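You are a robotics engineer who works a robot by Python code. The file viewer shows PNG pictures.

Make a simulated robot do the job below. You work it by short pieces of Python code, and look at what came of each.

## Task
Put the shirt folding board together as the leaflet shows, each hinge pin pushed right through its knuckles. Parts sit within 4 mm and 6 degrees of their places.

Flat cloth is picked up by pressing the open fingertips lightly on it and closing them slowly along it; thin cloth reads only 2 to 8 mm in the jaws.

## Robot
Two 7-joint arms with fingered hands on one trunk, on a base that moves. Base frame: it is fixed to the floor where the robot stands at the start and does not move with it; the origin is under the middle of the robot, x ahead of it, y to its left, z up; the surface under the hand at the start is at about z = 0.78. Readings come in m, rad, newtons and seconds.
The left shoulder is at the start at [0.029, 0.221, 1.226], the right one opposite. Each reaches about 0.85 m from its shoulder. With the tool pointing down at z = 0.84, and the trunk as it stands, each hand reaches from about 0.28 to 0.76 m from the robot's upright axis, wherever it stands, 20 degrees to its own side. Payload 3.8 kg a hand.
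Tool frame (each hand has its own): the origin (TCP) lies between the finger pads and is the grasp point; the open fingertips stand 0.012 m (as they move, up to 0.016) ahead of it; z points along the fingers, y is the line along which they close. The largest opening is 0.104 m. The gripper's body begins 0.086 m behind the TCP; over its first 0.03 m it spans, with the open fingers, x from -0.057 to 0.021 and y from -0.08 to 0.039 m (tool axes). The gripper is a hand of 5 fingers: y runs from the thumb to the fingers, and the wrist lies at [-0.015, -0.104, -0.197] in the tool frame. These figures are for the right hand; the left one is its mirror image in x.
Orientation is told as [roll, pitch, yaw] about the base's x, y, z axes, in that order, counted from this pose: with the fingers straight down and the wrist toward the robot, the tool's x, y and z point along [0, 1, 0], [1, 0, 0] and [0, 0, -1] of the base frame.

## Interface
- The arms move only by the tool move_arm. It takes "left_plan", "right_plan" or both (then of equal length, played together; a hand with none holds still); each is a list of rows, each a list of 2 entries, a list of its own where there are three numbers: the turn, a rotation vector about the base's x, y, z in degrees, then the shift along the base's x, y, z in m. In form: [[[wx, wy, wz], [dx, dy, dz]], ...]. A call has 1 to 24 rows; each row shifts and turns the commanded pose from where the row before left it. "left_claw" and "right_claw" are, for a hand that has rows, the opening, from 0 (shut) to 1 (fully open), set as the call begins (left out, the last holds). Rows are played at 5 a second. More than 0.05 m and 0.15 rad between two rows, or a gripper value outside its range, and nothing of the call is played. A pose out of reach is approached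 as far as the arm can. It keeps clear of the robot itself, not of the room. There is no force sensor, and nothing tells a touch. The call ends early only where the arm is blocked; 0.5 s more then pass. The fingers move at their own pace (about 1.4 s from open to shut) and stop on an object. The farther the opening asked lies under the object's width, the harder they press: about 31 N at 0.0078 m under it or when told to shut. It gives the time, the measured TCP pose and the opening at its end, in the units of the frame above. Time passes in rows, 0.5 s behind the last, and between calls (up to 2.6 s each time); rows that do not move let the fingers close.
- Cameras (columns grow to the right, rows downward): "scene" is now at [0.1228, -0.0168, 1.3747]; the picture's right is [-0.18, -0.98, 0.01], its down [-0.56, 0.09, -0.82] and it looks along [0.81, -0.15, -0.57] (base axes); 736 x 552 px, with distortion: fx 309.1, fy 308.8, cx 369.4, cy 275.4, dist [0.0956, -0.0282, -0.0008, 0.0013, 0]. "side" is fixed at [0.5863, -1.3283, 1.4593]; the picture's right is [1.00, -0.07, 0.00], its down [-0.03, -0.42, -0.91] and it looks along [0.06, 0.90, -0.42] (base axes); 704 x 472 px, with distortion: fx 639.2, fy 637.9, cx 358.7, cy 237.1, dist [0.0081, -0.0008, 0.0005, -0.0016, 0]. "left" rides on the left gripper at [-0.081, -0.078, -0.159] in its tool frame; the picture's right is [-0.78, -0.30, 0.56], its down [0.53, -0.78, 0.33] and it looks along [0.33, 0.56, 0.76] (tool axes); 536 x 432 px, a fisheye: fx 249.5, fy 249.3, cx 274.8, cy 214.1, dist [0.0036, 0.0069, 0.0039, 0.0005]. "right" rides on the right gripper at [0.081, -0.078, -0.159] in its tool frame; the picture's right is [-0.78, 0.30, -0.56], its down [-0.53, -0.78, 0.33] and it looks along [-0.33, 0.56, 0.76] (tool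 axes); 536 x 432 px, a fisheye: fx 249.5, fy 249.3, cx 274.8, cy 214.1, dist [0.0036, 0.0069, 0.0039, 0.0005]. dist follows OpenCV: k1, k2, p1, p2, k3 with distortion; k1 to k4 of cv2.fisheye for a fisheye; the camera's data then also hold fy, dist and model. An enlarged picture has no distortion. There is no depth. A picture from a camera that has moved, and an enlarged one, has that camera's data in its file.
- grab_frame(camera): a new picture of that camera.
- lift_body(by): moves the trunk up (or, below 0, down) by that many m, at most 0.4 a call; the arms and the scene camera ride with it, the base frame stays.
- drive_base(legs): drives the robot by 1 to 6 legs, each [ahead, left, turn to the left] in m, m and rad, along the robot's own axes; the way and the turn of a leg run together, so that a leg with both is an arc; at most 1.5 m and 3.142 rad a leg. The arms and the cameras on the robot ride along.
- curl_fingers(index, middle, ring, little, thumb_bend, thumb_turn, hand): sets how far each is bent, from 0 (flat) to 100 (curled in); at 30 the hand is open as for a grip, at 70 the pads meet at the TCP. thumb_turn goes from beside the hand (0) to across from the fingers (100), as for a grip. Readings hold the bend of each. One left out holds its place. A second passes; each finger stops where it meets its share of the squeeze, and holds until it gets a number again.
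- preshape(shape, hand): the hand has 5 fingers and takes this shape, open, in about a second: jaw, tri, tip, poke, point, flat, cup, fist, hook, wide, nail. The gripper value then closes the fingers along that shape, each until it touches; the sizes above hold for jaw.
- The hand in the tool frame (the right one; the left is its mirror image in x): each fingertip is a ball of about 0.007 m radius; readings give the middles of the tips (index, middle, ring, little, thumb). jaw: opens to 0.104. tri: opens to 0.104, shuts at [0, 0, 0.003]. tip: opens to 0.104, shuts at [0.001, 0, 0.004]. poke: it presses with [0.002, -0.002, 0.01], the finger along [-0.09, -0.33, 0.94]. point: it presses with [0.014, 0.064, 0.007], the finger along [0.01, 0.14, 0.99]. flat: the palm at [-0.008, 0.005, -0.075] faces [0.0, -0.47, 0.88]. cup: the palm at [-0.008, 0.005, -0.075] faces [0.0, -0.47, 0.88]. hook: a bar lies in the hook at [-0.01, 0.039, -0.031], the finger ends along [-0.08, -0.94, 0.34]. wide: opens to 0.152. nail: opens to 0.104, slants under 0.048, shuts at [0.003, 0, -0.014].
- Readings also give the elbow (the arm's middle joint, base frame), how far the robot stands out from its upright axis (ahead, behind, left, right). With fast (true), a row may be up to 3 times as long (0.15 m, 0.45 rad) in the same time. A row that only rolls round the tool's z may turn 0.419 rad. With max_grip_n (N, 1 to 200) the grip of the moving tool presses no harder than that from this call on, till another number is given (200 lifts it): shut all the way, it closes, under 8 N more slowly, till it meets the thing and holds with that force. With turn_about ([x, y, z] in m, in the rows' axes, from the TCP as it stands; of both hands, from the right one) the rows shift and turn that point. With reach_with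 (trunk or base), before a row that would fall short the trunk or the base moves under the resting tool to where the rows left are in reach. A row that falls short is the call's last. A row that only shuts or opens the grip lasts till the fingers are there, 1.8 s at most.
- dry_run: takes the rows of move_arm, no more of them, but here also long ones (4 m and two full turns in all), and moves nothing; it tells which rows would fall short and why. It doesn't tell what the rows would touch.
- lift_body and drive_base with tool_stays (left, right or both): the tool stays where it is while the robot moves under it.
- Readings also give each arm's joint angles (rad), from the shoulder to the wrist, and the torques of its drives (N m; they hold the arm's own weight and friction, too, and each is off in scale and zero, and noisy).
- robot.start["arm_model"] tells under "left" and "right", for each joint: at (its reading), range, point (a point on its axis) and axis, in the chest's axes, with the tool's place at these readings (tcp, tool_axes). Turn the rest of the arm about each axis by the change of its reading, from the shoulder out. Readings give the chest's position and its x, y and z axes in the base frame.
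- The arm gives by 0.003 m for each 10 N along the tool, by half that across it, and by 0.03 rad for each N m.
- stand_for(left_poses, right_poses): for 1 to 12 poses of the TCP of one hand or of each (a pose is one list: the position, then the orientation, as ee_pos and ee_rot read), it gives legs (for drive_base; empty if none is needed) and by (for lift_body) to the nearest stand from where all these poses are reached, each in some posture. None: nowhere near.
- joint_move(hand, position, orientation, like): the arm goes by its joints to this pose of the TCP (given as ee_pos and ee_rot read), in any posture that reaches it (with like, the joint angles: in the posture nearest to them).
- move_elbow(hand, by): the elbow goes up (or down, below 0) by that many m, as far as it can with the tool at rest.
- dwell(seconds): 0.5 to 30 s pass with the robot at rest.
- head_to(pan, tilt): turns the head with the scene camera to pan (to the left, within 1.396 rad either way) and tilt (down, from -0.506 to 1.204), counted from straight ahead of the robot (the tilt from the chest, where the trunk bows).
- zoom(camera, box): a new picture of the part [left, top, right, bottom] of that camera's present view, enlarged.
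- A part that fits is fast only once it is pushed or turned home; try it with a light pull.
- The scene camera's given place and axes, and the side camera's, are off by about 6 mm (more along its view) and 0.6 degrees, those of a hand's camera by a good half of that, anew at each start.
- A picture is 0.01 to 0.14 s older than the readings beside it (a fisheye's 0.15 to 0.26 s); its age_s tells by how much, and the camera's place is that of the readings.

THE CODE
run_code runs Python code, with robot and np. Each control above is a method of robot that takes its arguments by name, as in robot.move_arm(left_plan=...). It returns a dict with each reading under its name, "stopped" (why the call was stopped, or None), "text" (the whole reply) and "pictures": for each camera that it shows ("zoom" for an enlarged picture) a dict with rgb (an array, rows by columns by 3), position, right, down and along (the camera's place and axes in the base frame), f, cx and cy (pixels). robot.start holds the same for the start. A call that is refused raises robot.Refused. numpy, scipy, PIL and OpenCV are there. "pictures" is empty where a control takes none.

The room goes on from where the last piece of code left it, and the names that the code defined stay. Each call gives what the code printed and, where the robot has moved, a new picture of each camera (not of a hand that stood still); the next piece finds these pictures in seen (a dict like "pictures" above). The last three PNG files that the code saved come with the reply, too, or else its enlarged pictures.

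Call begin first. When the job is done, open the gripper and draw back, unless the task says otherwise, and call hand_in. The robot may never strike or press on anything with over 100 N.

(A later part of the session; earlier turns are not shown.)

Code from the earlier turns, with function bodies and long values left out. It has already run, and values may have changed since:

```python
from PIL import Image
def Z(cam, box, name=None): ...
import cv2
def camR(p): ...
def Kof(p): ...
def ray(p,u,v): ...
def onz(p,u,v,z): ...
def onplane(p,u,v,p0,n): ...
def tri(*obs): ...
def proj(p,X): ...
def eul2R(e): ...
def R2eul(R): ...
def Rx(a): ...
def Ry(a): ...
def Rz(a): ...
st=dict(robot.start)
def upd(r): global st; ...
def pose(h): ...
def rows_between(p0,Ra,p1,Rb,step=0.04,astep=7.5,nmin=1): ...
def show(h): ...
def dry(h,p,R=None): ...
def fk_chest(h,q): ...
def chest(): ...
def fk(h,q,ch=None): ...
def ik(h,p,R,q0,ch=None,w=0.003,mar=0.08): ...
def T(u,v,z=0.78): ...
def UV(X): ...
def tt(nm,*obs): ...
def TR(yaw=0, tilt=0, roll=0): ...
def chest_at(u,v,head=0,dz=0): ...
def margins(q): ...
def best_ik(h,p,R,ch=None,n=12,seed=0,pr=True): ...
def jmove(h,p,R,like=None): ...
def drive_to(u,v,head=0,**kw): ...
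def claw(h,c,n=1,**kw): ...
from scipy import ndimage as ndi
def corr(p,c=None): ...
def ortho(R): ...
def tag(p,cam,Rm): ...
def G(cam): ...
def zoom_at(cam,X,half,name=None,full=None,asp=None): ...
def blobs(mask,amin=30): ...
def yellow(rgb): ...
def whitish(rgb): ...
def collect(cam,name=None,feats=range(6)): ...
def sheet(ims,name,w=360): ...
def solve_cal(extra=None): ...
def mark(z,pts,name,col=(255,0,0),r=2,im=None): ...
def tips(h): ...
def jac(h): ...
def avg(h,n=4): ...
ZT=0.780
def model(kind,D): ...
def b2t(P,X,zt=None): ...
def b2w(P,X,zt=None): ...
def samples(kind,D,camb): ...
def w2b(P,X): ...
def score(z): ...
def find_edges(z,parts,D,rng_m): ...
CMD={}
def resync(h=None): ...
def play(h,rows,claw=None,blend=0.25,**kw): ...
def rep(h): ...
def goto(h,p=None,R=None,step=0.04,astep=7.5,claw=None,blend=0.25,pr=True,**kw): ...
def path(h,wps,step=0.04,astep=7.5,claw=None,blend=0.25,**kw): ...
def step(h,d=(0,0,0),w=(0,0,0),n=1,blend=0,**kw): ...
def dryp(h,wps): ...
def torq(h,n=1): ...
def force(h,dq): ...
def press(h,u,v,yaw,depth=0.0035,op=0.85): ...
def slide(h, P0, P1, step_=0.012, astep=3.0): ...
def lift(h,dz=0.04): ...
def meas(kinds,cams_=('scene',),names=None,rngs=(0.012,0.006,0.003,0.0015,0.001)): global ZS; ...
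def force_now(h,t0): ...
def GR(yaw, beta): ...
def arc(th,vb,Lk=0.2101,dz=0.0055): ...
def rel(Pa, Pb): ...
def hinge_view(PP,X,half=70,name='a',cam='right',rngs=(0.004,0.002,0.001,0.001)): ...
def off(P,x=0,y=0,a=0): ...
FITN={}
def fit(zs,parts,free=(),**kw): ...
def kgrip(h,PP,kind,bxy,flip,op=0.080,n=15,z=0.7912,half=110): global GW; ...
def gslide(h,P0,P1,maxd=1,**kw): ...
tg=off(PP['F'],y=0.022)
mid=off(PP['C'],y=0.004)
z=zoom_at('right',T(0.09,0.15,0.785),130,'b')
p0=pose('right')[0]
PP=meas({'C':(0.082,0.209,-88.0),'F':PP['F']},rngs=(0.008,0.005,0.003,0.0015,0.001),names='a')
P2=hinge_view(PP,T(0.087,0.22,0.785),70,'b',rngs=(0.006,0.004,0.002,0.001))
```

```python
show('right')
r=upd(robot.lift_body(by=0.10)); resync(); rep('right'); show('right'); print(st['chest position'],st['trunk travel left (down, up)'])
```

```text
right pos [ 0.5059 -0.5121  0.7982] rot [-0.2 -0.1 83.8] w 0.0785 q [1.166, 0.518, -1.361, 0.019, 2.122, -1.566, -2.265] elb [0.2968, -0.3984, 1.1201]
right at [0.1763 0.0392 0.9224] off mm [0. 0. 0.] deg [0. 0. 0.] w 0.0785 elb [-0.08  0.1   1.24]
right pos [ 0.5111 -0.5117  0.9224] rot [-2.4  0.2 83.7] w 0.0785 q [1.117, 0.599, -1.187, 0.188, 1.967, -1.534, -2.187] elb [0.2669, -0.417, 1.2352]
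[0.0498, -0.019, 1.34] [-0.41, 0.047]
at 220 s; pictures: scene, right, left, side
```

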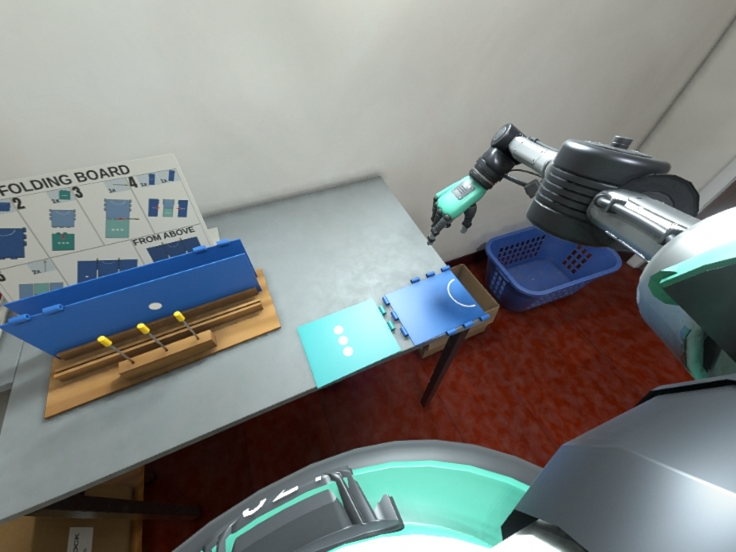

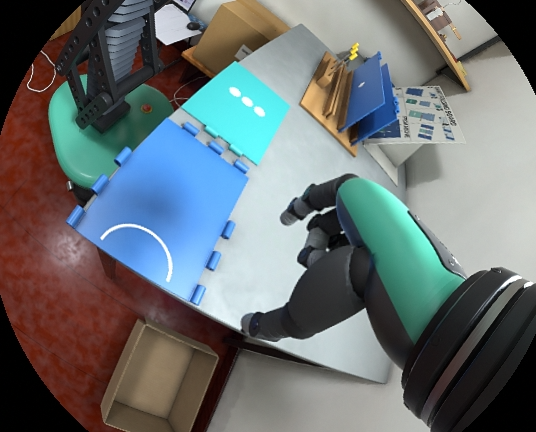

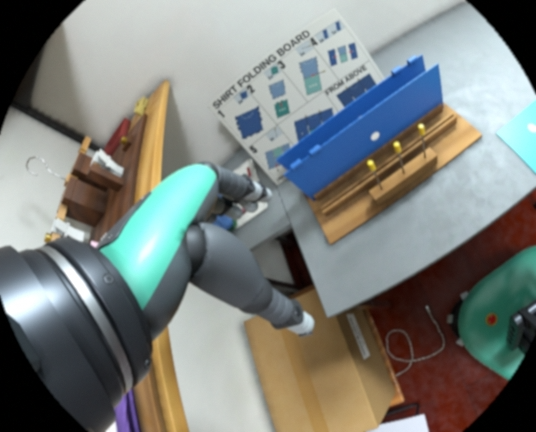

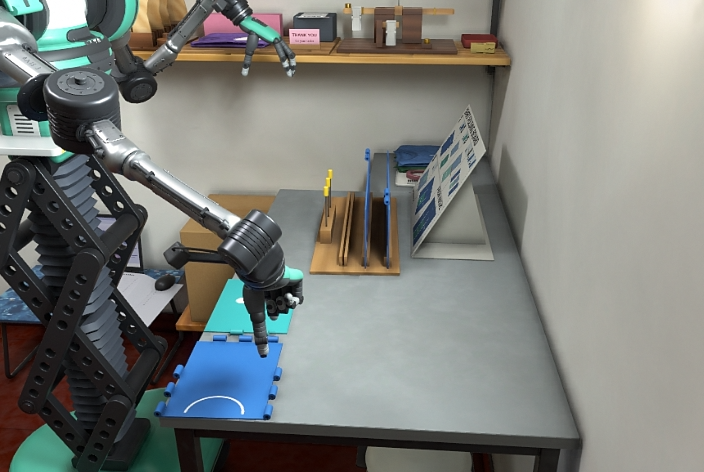

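```python
p=T(0.13,0.19,1.05); R=TR(70)
q,e,a=ik('right',p,R,np.array([0.9,0.9,-1.2,1.4,1.2,-1.3,-0.8]));print(q,e,a,UV(fk('right',q)[2][3]))
jmove('right',p,R,q); resync()
drive_to(-0.335,0.27); resync(); upd(robot.lift_body(by=-0.14)); resync()
upd(robot.head_to(pan=-0.05,tilt=0.9)); upd(robot.dwell(seconds=0.5)); rep('right'); rep('left'); show('right'); print(st['chest position'])
goto('right',T(0.19,0.0,0.88),TR(85))
PP=meas(PP,rngs=(0.008,0.005,0.003,0.0015,0.001),names='a'); print(rel(PP['C'],PP['F']),FITN)
meas(PP,('side',))
```

```text
[ 0.8203  1.1745 -0.9054  1.6908  1.7983 -1.1239 -0.9223] 3.286203448476065e-05 0.00026952973891961 [-0.2025 -0.0208  1.2609]
right pos [ 0.4868 -0.3561  1.0508] rot [-0.3  0.1 61.9] w 0.0785 q [0.817, 1.178, -0.901, 1.702, 1.791, -1.122, -0.915] elb [0.1252, -0.5185, 1.2628]
base at [-0.3359  0.2644] head -0.7308458245277603
right at [ 0.1148 -0.0056  0.9105] off mm [ 0.   0.  -1.7] deg [0.  0.1 0. ] w 0.0785 elb [-0.22 -0.21  1.09]
left at [0.0061 0.6841 1.0053] off mm [ 0.6 -0.1 -0.6] deg [-0.   0.1  0. ] w 0.1039 elb [-0.34  0.68  0.97]
right pos [ 0.4438 -0.5473  0.9105] rot [ 0.1  0.  61.8] w 0.0785 q [0.555, 1.126, -0.48, 1.803, 1.669, -1.243, -0.866] elb [0.086, -0.7042, 1.0857]
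[0.0342, -0.2157, 1.1978]
right at [ 0.1888 -0.0002  0.8758] off mm [-0.9 -0.2 -3.1] deg [-0.1  0.1  0.1] w 0.0785 elb [-0.13 -0.15  1.05]
{'C': [0.0825, 0.2117, -88.1647], 'F': [0.0846, 0.2324, -88.1754]} {} n [[324, 220]] med 0.16
[ -2.83 -20.57  -0.01] {'C': 326, 'F': 215}
{'C': [0.0823, 0.2112, -88.0478], 'F': [0.0848, 0.2315, -88.4791]} {} n [[277, 100]] med 0.22
at 231 s; pictures: scene, right, left, side, a.png
```

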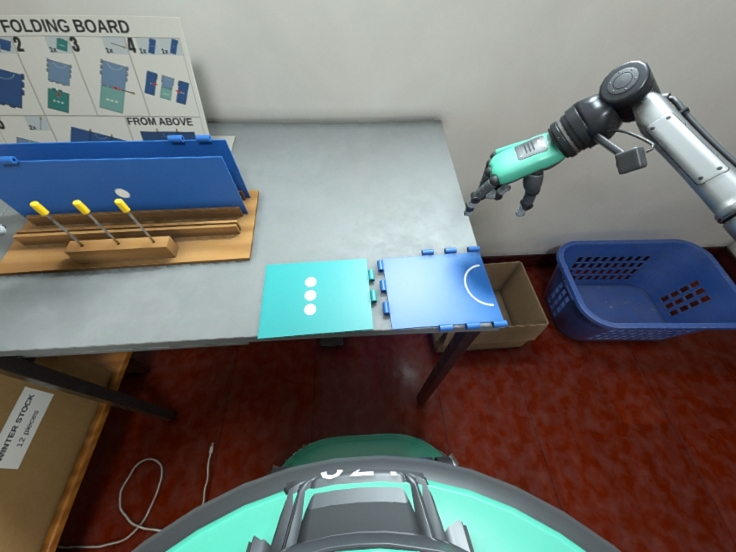

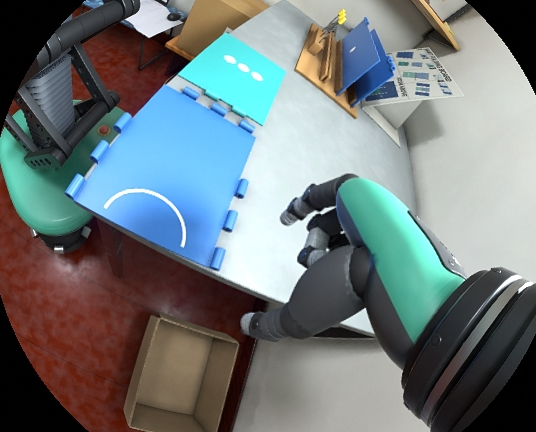

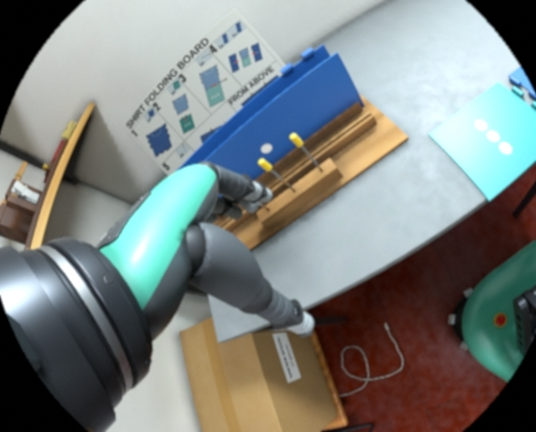

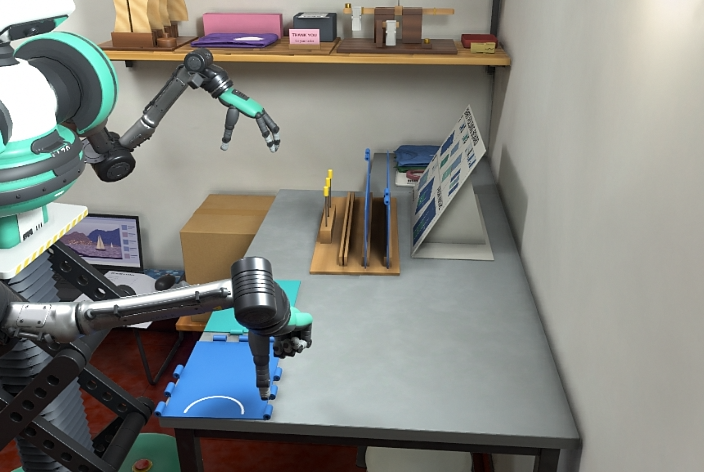

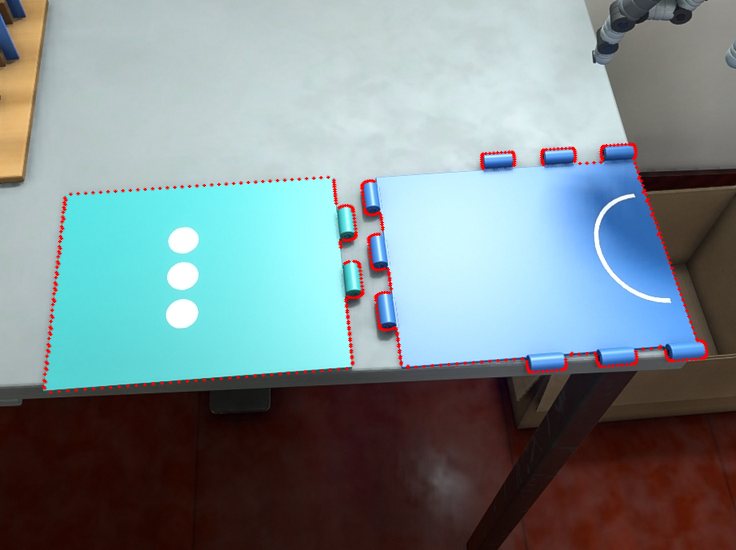

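```python
def kgrip(h,PP,kind,bxy,flip,op=0.080,n=15,z=0.7916,half=110,wt=0.5):
    P=PP[kind]; gp=b2t(P,[bxy[0],bxy[1],0])[0]; R=TR(P[2]+flip)
    goto(h,T(gp[0],gp[1],max(0.84,CMD[h][0][2]-0.03)),R,claw=op/0.104,pr=False); goto(h,T(gp[0],gp[1],0.808),R,step=0.02,pr=False); claw(h,op/0.104)
    zz=zoom_at(h,T(gp[0],gp[1],0.785),half); P2=fit([zz],PP,rngs=(0.005,0.003,0.0015,0.001))[kind]
    g2=b2t(P2,[bxy[0],bxy[1],0])[0]; print('hand camera differs mm',((g2-gp)*1000).round(1),FITN)
    if FITN[kind]<40 or np.linalg.norm(g2-gp)>0.006: raise RuntimeError('bad fit')
    g2=gp+wt*(g2-gp); pm=pose(h)[0]; dd=T(g2[0],g2[1],0)-(pm+CMD[h][0])/2; dd[2]=0
    p=CMD[h][0]+dd; p[2]=0.800; goto(h,p,R,step=0.005,blend=0,pr=False); t0=torq(h)
    p[2]=z; goto(h,p,R,step=0.004,blend=0); f=force_now(h,t0); print(f)
    if f[2]>5: raise RuntimeError('touch on the way down')
    claw(h,0.0,max_grip_n=n); claw(h,0.0); global GW; GW=st[h+'_gripper_width']
kgrip('right',PP,'C',(-0.08485,0.17435),180)
z=zoom_at('right',pose('right')[0],70,'b')
def both(PP,name='a',rngs=(0.005,0.003,0.0015,0.001)):
    PP=meas(PP,rngs=rngs,names=name); ks=list(PP)
    if min(FITN[k] for k in ks)<100: raise RuntimeError('bad fit '+str(FITN))
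    for k in ks[1:]: print('  rel',k,rel(PP[ks[0]],PP[k]))
    return PP
PP=both(PP)
for gap in [0.017,0.0145]:
    tg=off(PP['F'],y=gap); gslide('right',PP['C'],tg,maxd=0.008,step_=0.003); PP=both({'C':tg,'F':PP['F']})
P2=hinge_view(PP,T(0.087,0.225,0.785),60,'c')
```

```text
right width 0.0785 bend [39.0, 93.0, 95.0, 96.0, 39.0, 99.0] t 233.0
{'C': [0.0796, 0.2104, -88.2499], 'F': [0.0846, 0.2324, -88.1754]} {} n [[119, 0]] med 0.1
hand camera differs mm [-3.1 -1.5  0. ] {'C': 117, 'F': 0}
right at [0.1708 0.0385 0.7911] off mm [-0.3 -0.9 -0.5] deg [-0.2  0.2 -0.1] w 0.0785 elb [-0.13 -0.13  1.02]
[-0.7 -0.4  0.4]
right width 0.0643 bend [46.0, 100.0, 100.0, 100.0, 45.0, 100.0] t 236.6
right width 0.0643 bend [46.0, 100.0, 100.0, 100.0, 45.0, 100.0] t 236.9
{'C': [0.0827, 0.2112, -88.2973], 'F': [0.0846, 0.2324, -88.1762]} {} n [[317, 216]] med 0.26
  rel F [ -2.5  -21.14   0.12]
right at [0.1735 0.0438 0.7917] off mm [-0.3  0.   0.1] deg [0.1 0.2 0.3] w 0.0643 elb [-0.13 -0.12  1.02]
{'C': [0.0817, 0.2132, -87.2617], 'F': [0.0845, 0.2325, -88.177]} {} n [[316, 219]] med 0.25
  rel F [ -3.69 -19.13  -0.92]
right at [0.1737 0.047  0.7914] off mm [-0.7 -0.2 -0.2] deg [0.3 0.2 0.2] w 0.0643 elb [-0.13 -0.12  1.02]
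{'C': [0.0846, 0.2183, -87.7416], 'F': [0.0846, 0.2324, -88.1889]} {} n [[316, 214]] med 0.21
  rel F [ -0.55 -14.15  -0.45]
{'C': [0.0814, 0.2168, -86.8006], 'F': [0.0831, 0.2328, -88.5686]} {} n [[90, 126]] med 0.14
  rel F [ -2.6  -15.9   -1.77]
at 239 s; pictures: scene, right, side, b.png, a.png, c.png
```

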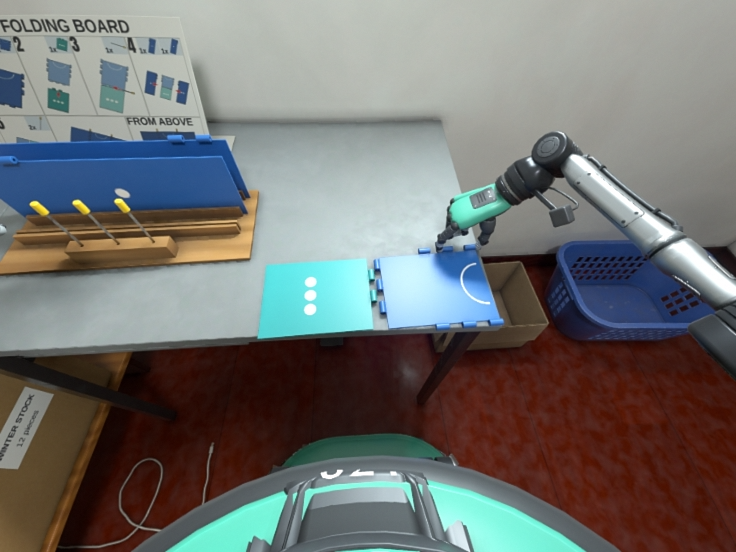

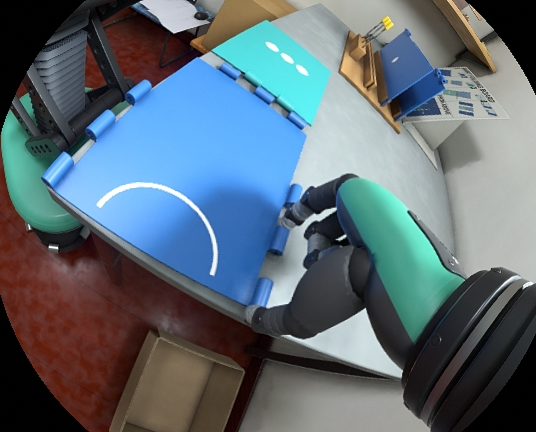

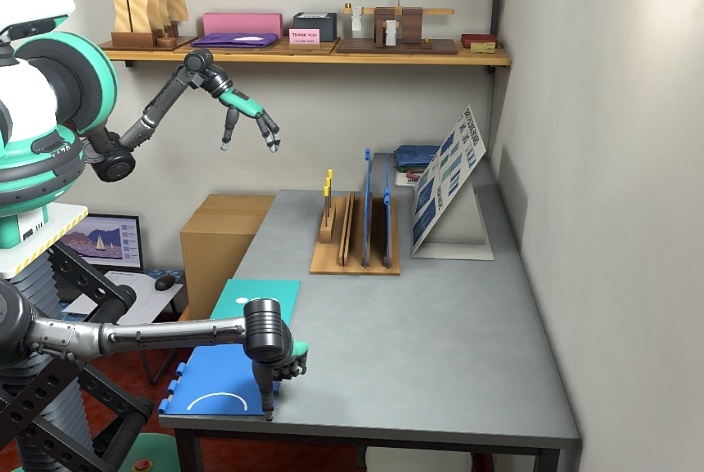

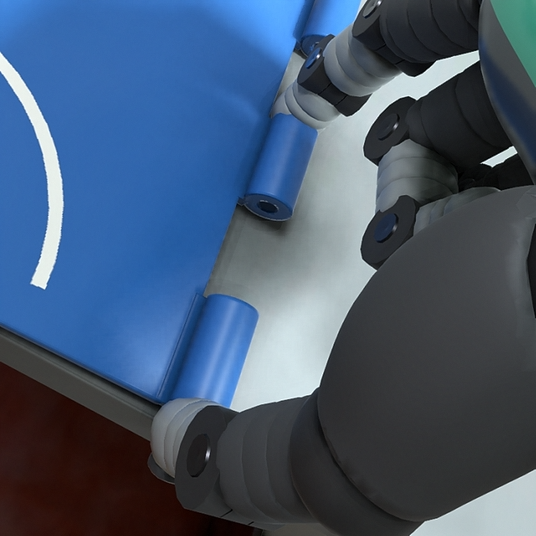

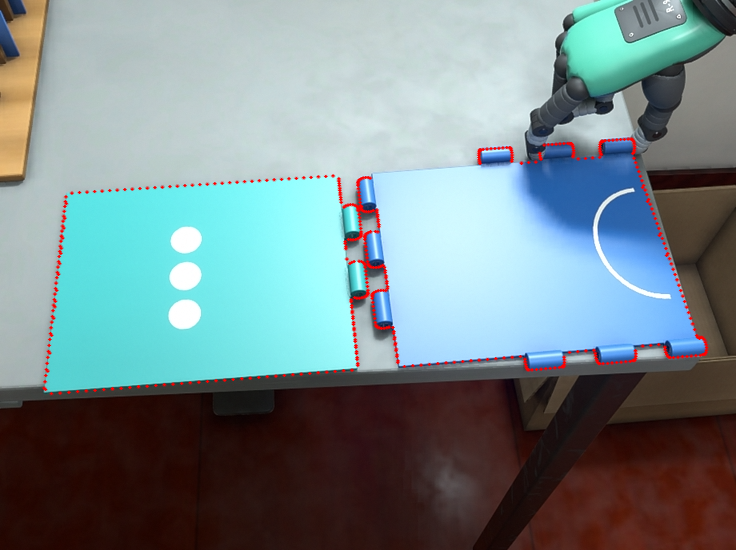

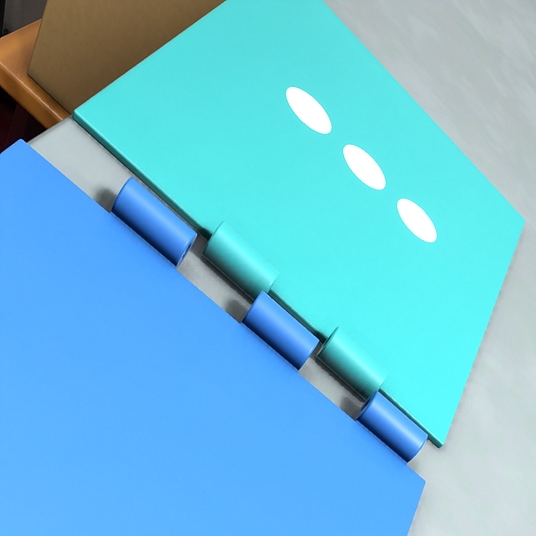

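```python
dryp('left',[(T(0.08,0.42,0.99),TR(0)),(T(0.15,0.37,0.86),TR(0))])
goto('left',T(0.08,0.42,0.99),TR(0)); goto('left',T(0.16,0.36,0.85),TR(0)); upd(robot.dwell(seconds=0.5)); show('left')
P2=hinge_view(PP,T(0.087,0.225,0.785),75,'c',cam='left')
```

```text
every row is in reach
left at [0.0781 0.4167 0.988 ] off mm [-1.4 -2.5 -1.5] deg [0.2 0.2 0.1] w 0.1039 elb [-0.17  0.65  0.98]
left at [0.1603 0.3606 0.8504] off mm [0.2 0.4 0.3] deg [0.1 0.3 0. ] w 0.1039 elb [-0.17  0.6   0.96]
left pos [ 0.5406 -0.1913  0.8498] rot [ 0.   0.1 -8.1] w 0.1039 q [0.497, 0.461, -0.686, 1.953, 0.182, -1.475, 0.777] elb [0.2504, 0.0905, 0.9564]
{'C': [0.0875, 0.2205, -88.8707], 'F': [0.0857, 0.2328, -88.8182]} {} n [[105, 197]] med 0.76
  rel F [  1.56 -12.28   0.05]
at 242 s; pictures: scene, left, side, c.png
```

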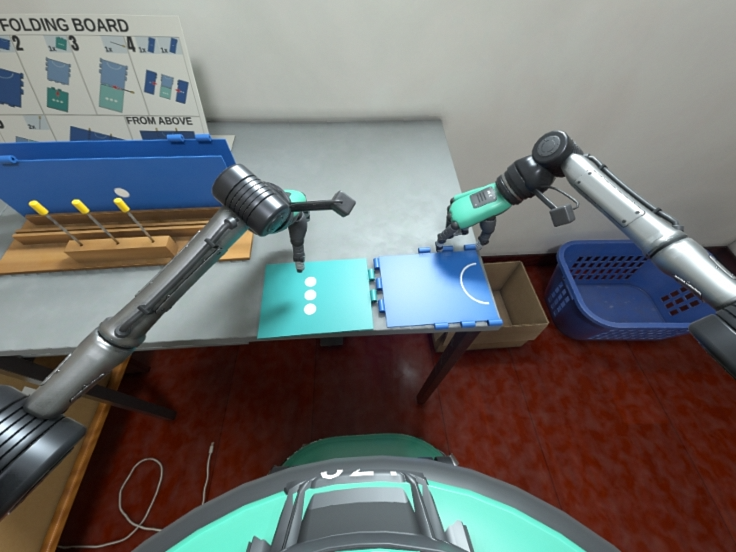

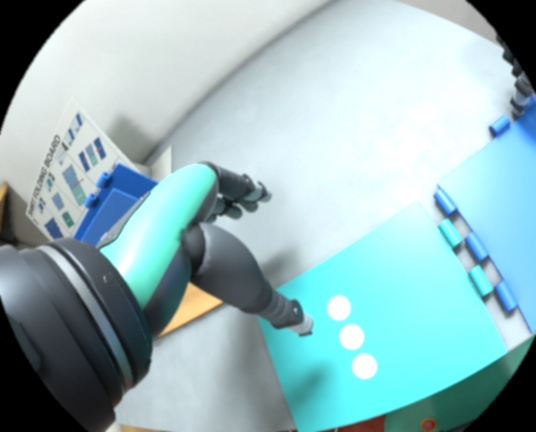

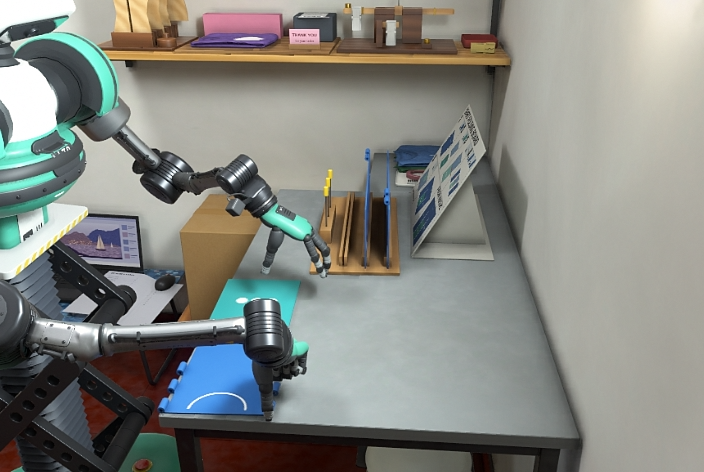

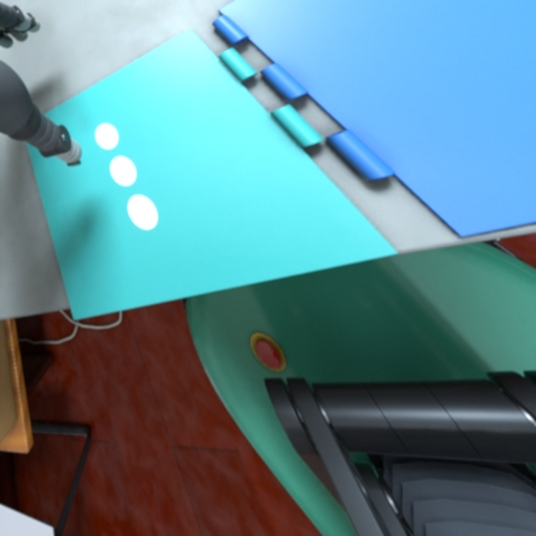

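```python
def orthov(z,P,xr,yr,zz=0.786,res=0.0002,name=None,grid=0.01):
    # top view in the board frame of pose P: x to the right, y (neck) up
    xs=np.arange(xr[0],xr[1],res); ys=np.arange(yr[1],yr[0],-res); X,Y=np.meshgrid(xs,ys)
    uv=proj(z,b2w(P,np.c_[X.ravel(),Y.ravel(),np.full(X.size,zz-ZT)])).astype(np.float32)
    im=cv2.remap(z['rgb'],uv[:,0].reshape(X.shape),uv[:,1].reshape(X.shape),cv2.INTER_CUBIC)
    if grid:
        for x in np.arange(np.ceil(xr[0]/grid)*grid,xr[1],grid):
            c=int(round((x-xr[0])/res)); cv2.line(im,(c,0),(c,6),(255,0,0),1); cv2.putText(im,'%d'%round(x*1000),(c-8,18),0,0.35,(255,0,0),1)
        for y in np.arange(np.ceil(yr[0]/grid)*grid,yr[1],grid):
            c=int(round((yr[1]-y)/res)); cv2.line(im,(0,c),(6,c),(255,0,0),1); cv2.putText(im,'%d'%round(y*1000),(8,c+4),0,0.35,(255,0,0),1)
    if name: Image.fromarray(im).save(name+'.png')
    return im
def hview(P,cams_=('left','scene'),xr=(-0.085,0.085),yr=(-0.02,0.035),name='a',half=None):
    ims=[]
    for c in cams_:
        X=b2w(P,[np.mean(xr),np.mean(yr),0.006])[0]; f=G(c)
        uv=proj(f,b2w(P,[[x,y,0.006] for x in xr for y in yr])); H,W=f['rgb'].shape[:2]; lo=uv.min(0)-4; hi=uv.max(0)+4
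        z=tag(Z(c,[int(max(0,lo[0])),int(max(0,lo[1])),int(min(W,hi[0])),int(min(H,hi[1]))]),c,f['Rm'])
        ims.append(orthov(z,P,xr,yr)); print(c,'camera in board frame',w2b(P,z['position']).round(3))
    Image.fromarray(np.vstack(ims) if ims[0].shape[1]>ims[0].shape[0] else np.hstack(ims)).save(name+'.png')
goto('left',T(0.17,0.30,0.85),TR(0)); upd(robot.dwell(seconds=0.5))
hview(PP['F'],('left','scene','right'))
```

```text
left at [0.1678 0.301  0.8507] off mm [-1.6  0.8  0.5] deg [0.1 0.1 0.1] w 0.1039 elb [-0.15  0.55  0.95]
left camera in board frame [-0.001  0.01   0.227]
scene camera in board frame [ 0.3   -0.038  0.521]
right camera in board frame [0.001 0.263 0.166]
at 244 s; pictures: scene, left, side, a.png
```

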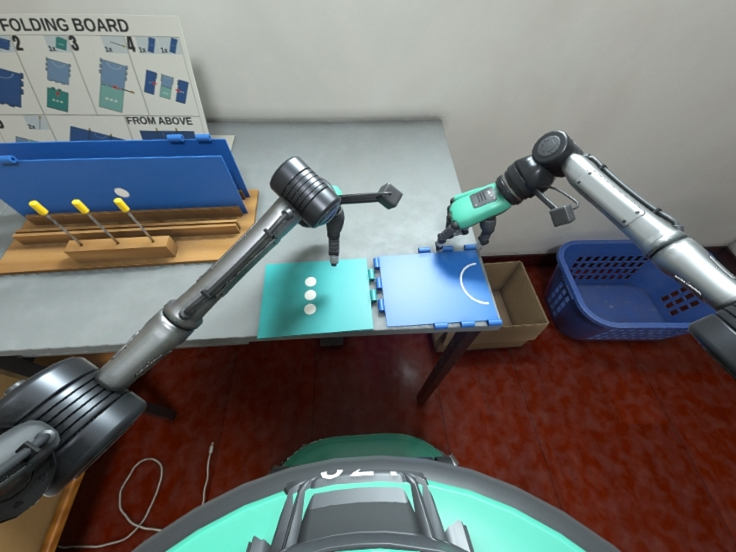

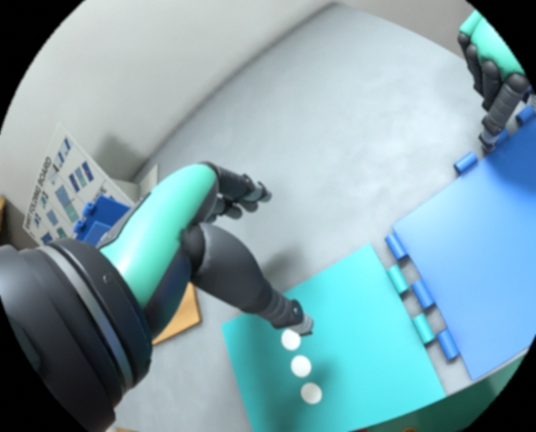

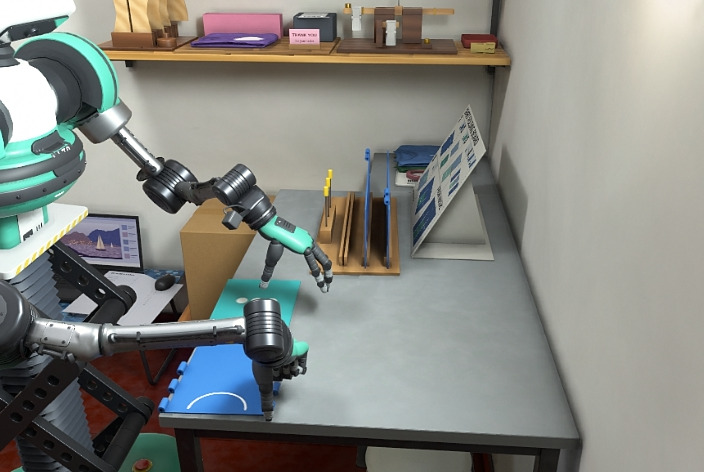

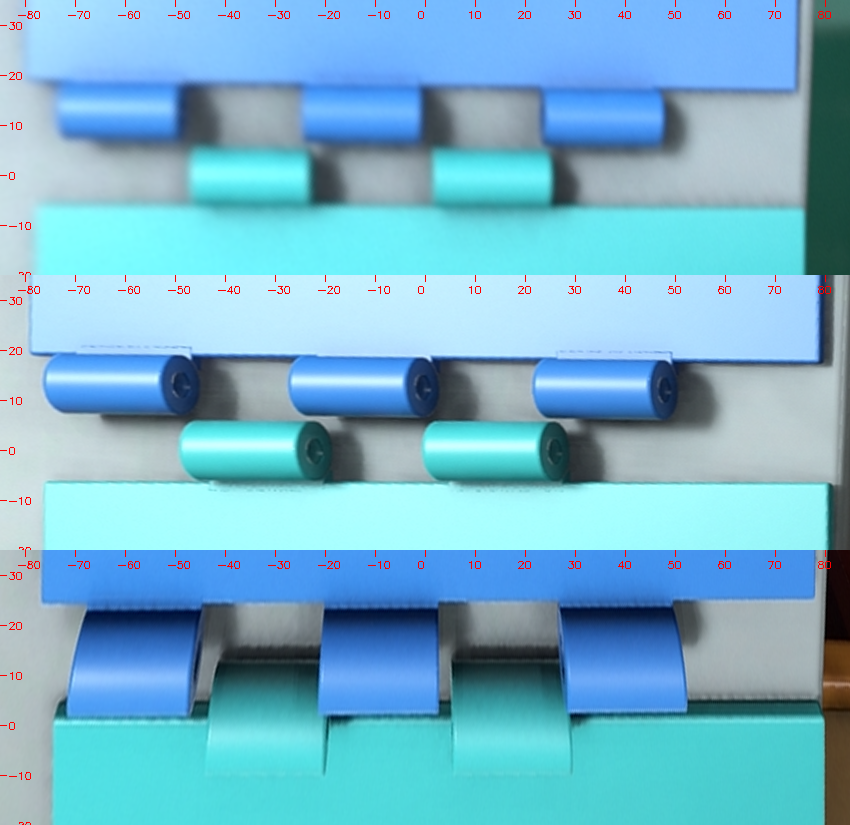

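```python
PFr=PP['F']
def nudge(h,Pref,dx=0,dy=0,da=0,about=(0,0),step_=0.003):
    # shift in the board axes of Pref, turning about a board point
    P0=off(Pref,about[0],about[1]); P1=off(Pref,about[0]+dx,about[1]+dy,da); gslide(h,P0,P1,maxd=0.02,step_=step_)
nudge('right',PFr,dx=0.002,dy=0.0,da=0.0)
hview(PFr,('left','scene'))
```

```text
right at [0.1714 0.0453 0.7912] off mm [-1.  -1.8 -0.4] deg [0.3 0.1 0. ] w 0.0644 elb [-0.13 -0.12  1.02]
left camera in board frame [-0.001  0.01   0.227]
scene camera in board frame [ 0.3   -0.038  0.521]
at 244 s; pictures: scene, side, a.png
```

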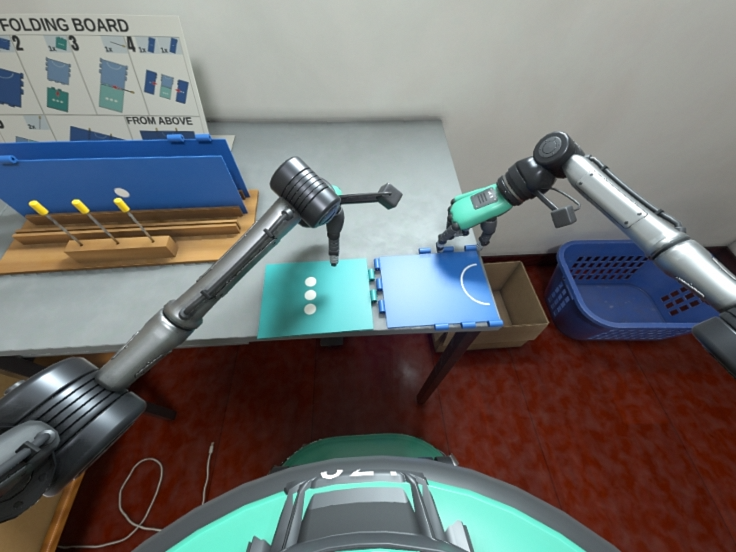

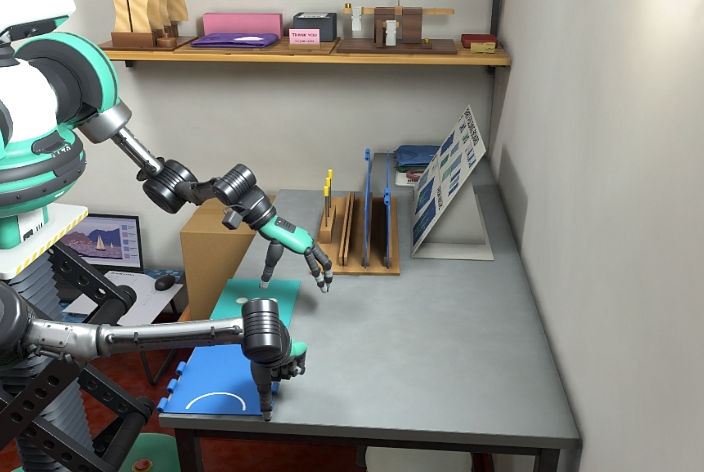

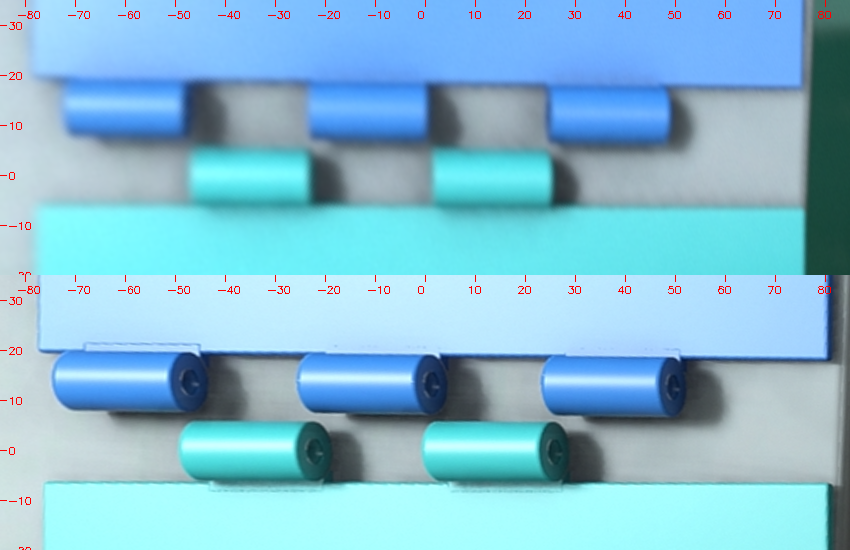

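```python
nudge('right',PFr,dx=0.0004,dy=-0.002); hview(PFr,('left',),name='a')
nudge('right',PFr,dx=0.0,dy=-0.003); hview(PFr,('left','scene'),name='b')
```

```text
right at [0.1712 0.0475 0.7917] off mm [-0.8 -1.5  0.1] deg [0.3 0.1 0.1] w 0.0644 elb [-0.13 -0.12  1.02]
left camera in board frame [-0.001  0.01   0.227]
right at [0.1707 0.0512 0.7915] off mm [-1.2 -0.9 -0.1] deg [0.3 0.2 0.1] w 0.0644 elb [-0.13 -0.12  1.02]
left camera in board frame [-0.001  0.01   0.227]
scene camera in board frame [ 0.3   -0.038  0.521]
at 245 s; pictures: scene, right, side, a.png, b.png
```

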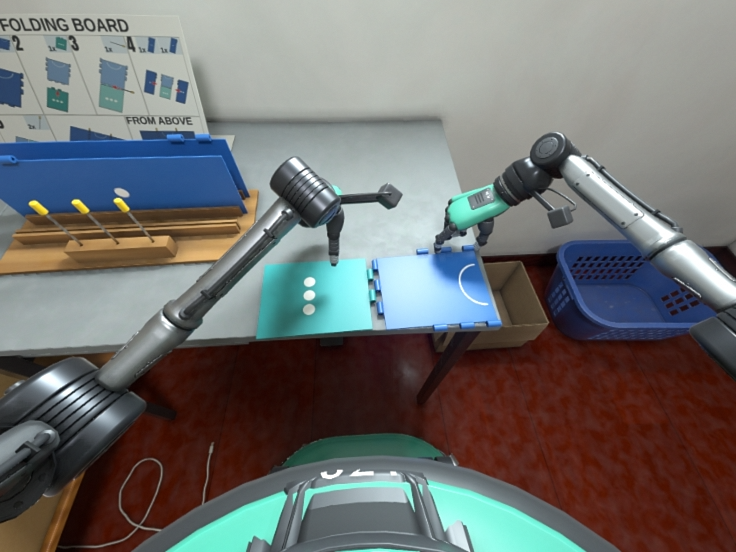

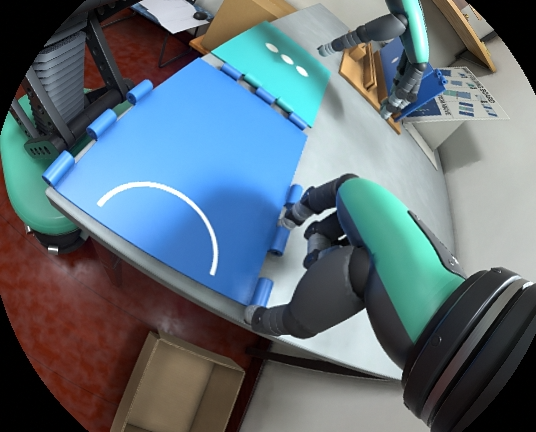

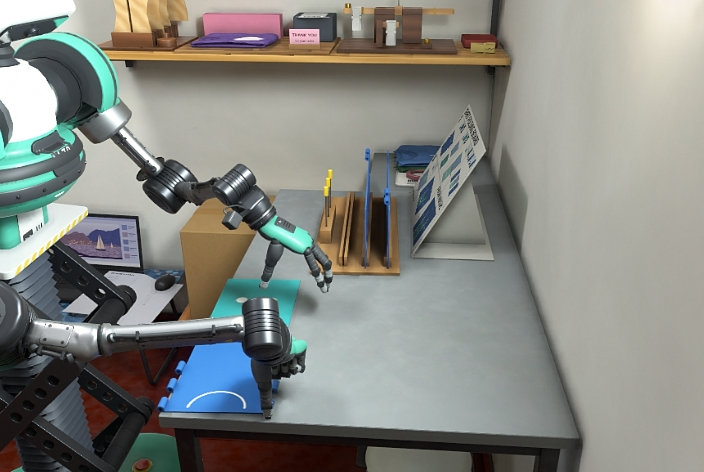

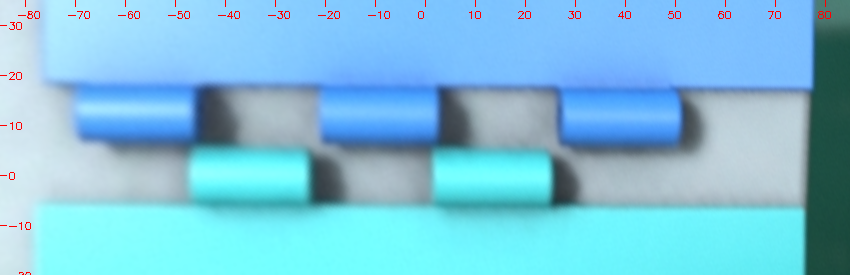

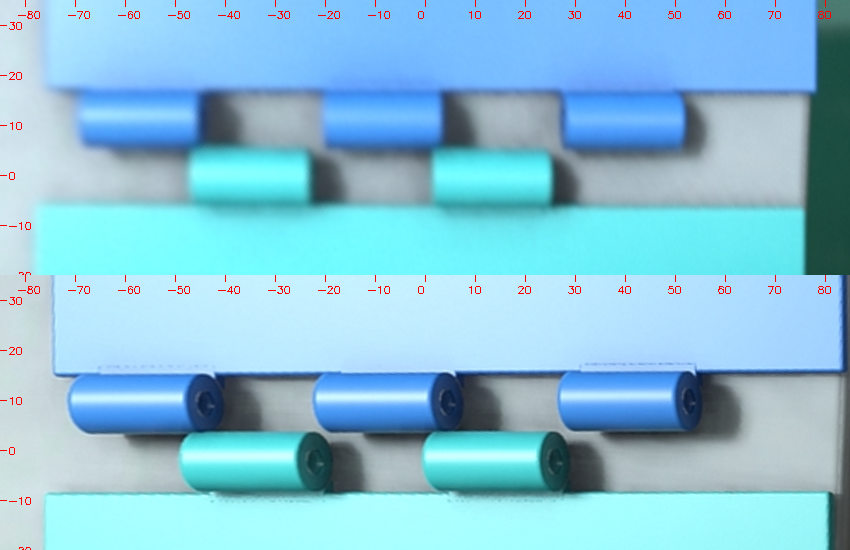

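```python
def lrel(PP,cam='left',name='a',pair=None,X=None,half=80):
    upd(robot.dwell(seconds=0.5)); ks=pair or list(PP); P=PP[ks[0]]
    z=zoom_at(cam,b2w(P,[0,0,0.006])[0] if X is None else X,half)
    im=orthov(z,P,(-0.085,0.085),(-0.03,0.03),name=name); im=orthov(z,P,(-0.085,0.085),(-0.03,0.03),grid=0).astype(float)
    r,g,b=im[...,0],im[...,1],im[...,2]
    blue=((b-g)>35)&((b-r)>60); teal=((g-r)>45)&((b-g)<22)
    def rowsof(m,x0,x1): 
        c0,c1=int((x0+0.085)/0.0002),int((x1+0.085)/0.0002); return m[:,c0:c1].mean(1)>0.5
    yy=lambda i:(0.03-i*0.0002)*1000
    yb=[yy(np.nonzero(rowsof(blue,x-0.005,x+0.005))[0].max()+0.5)+6 for x in(-0.058,-0.010,0.038)]
    yt=[yy(np.nonzero(rowsof(teal,x-0.005,x+0.005))[0].min()-0.5)-6 for x in(-0.034,0.014)]
    def cen(m,y,xs):
        i=int((0.03-y/1000)/0.0002); row=m[i-8:i+9].mean(0)>0.5; lab,n=ndi.label(row); out=[]
        for x in xs:
            k=lab[int((x+0.085)/0.0002)]; j=np.nonzero(lab==k)[0]; out.append((j.min()+j.max())/2*0.2-85)
        return out
    xb=cen(blue,np.mean(yb),(-0.058,-0.010,0.038)); xt=cen(teal,np.mean(yt),(-0.034,0.014))
    dx=np.mean(xb)-np.mean(xt); dy=np.mean(yb)-np.mean(yt)
    print('blue-teal dx %.2f dy %.2f'%(dx,dy),np.round(xb,1),np.round(xt,1),np.round(yb,1),np.round(yt,1)); return dx/1000,dy/1000
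PQ={'F':off(PFr,0,0.002)}
dx,dy=lrel(PQ)
for i in range(5):
    if abs(dx)<0.0004: break
    nudge('right',PFr,dx=-np.clip(dx,-0.002,0.002)*0.8,dy=-0.0003); dx,dy=lrel(PQ)
```

```text
blue-teal dx 2.88 dy 11.33 [-56.4  -7.8  40.3] [-35.1  13.4] [6.7 7.1 7.3] [-4.1 -4.5]
right at [0.1729 0.0522 0.791 ] off mm [-0.5 -0.2 -0.6] deg [0.3 0.2 0.1] w 0.0644 elb [-0.13 -0.12  1.02]
blue-teal dx 3.82 dy 11.27 [-53.8  -8.   40.1] [-35.3  13.2] [5.9 6.3 6.9] [-4.9 -4.9]
right at [0.1743 0.0516 0.7921] off mm [-0.7 -1.1  0.5] deg [0.3 0.3 0.4] w 0.0642 elb [-0.13 -0.12  1.02]
blue-teal dx 1.72 dy 11.20 [-55.2 -10.6  37.5] [-35.4  13.1] [5.9 5.9 5.9] [-5.3 -5.3]
right at [0.1756 0.0525 0.7914] off mm [-0.8 -0.6 -0.2] deg [0.3 0.3 0.4] w 0.0642 elb [-0.13 -0.12  1.02]
blue-teal dx 0.08 dy 11.10 [-58.1 -12.4  35.8] [-35.9  12.6] [5.9 5.9 5.9] [-5.3 -5.1]
at 249 s; pictures: scene, right, side, a.png
```

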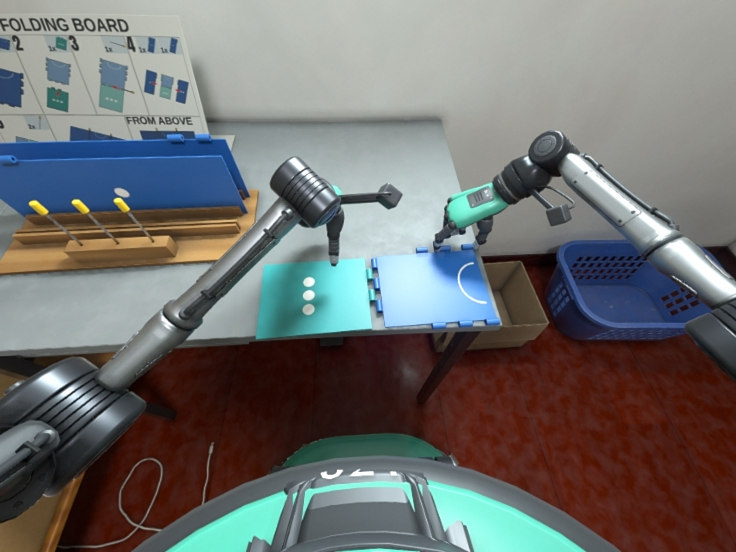

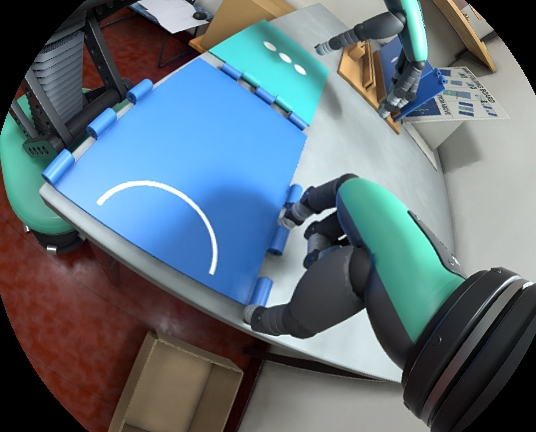

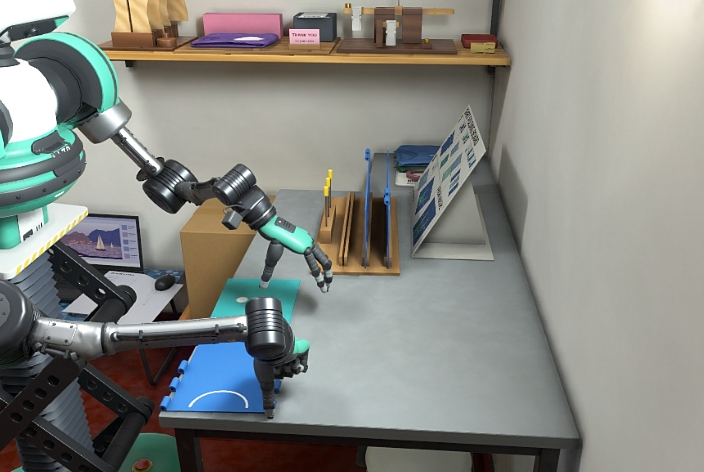

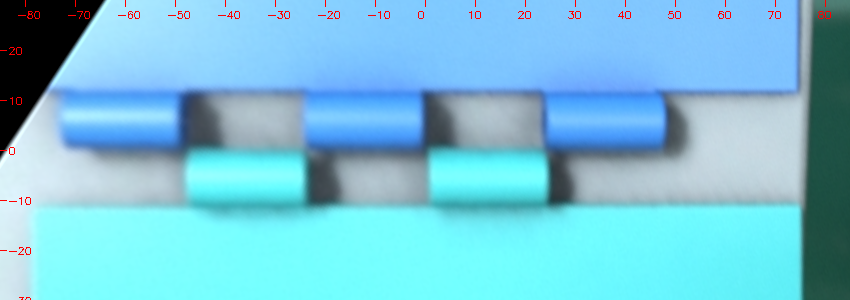

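```python
_lrel=lrel
def lrel(PP,cam='left',name='a',half=95):
    upd(robot.dwell(seconds=0.5)); P=PP[list(PP)[0]]
    z=zoom_at(cam,b2w(P,[0,0,0.006])[0],half)
    orthov(z,P,(-0.085,0.085),(-0.03,0.03),name=name); im=orthov(z,P,(-0.085,0.085),(-0.03,0.03),grid=0).astype(float)
    r,g,b=im[...,0],im[...,1],im[...,2]
    blue=((b-g)>35)&((b-r)>70)&(b>130); teal=((g-r)>55)&((b-g)<22)&(g>110)
    def rowsof(m,x0,x1): 
        c0,c1=int((x0+0.085)/0.0002),int((x1+0.085)/0.0002); return m[:,c0:c1].mean(1)>0.5
    yy=lambda i:(0.03-i*0.0002)*1000
    yb=[yy(np.nonzero(rowsof(blue,x-0.005,x+0.005))[0].max()+0.5)+5.6 for x in(-0.058,-0.010,0.038)]
    yt=[yy(np.nonzero(rowsof(teal,x-0.005,x+0.005))[0].min()-0.5)-5.6 for x in(-0.034,0.014)]
    def cen(m,y,xs):
        i=int((0.03-y/1000)/0.0002); row=m[i-8:i+9].mean(0)>0.5; lab,n=ndi.label(row); out=[]
        for x in xs:
            k=lab[int((x+0.085)/0.0002)]; j=np.nonzero(lab==k)[0]; out.append((j.min()+j.max())/2*0.2-85)
        return out
    xb=cen(blue,np.mean(yb),(-0.058,-0.010,0.038)); xt=cen(teal,np.mean(yt),(-0.034,0.014))
    dx=np.median(np.array(xb)+[48.3,0,-48.3])-np.mean(xt); dy=np.mean(yb)-np.mean(yt)
    print('blue-teal dx %.2f dy %.2f'%(dx,dy),np.round(xb,1),np.round(xt,1),np.round(yb,1),np.round(yt,1)); return dx/1000,dy/1000
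dx,dy=lrel(PQ)
for i in range(6):
    if dy<0.008: break
    if abs(dx)<0.0009: nudge('right',PFr,dx=-0.0003-0.4*dx,dy=-0.0015)
    else: nudge('right',PFr,dx=-np.clip(dx,-0.002,0.002)*0.7,dy=0)
    dx,dy=lrel(PQ)
```

```text
blue-teal dx -0.80 dy 10.60 [-61.2 -12.5  35.8] [-36.   12.6] [5.5 5.5 5.5] [-5.1 -5.1]
right at [0.1766 0.054  0.7917] off mm [ 0.3 -0.6  0.1] deg [0.3 0.3 0.4] w 0.0642 elb [-0.13 -0.12  1.02]
blue-teal dx -0.75 dy 9.10 [-56.9 -12.7  35.7] [-36.1  12.4] [4.1 4.1 4.1] [-5.1 -4.9]
right at [0.176  0.0557 0.7923] off mm [-0.3 -0.4  0.7] deg [0.3 0.3 0.4] w 0.0642 elb [-0.13 -0.12  1.02]
blue-teal dx -0.80 dy 7.30 [-61.6 -13.   35.4] [-36.5  12.1] [2.1 2.1 2.1] [-5.3 -5.1]
at 252 s; pictures: scene, right, side, a.png
```

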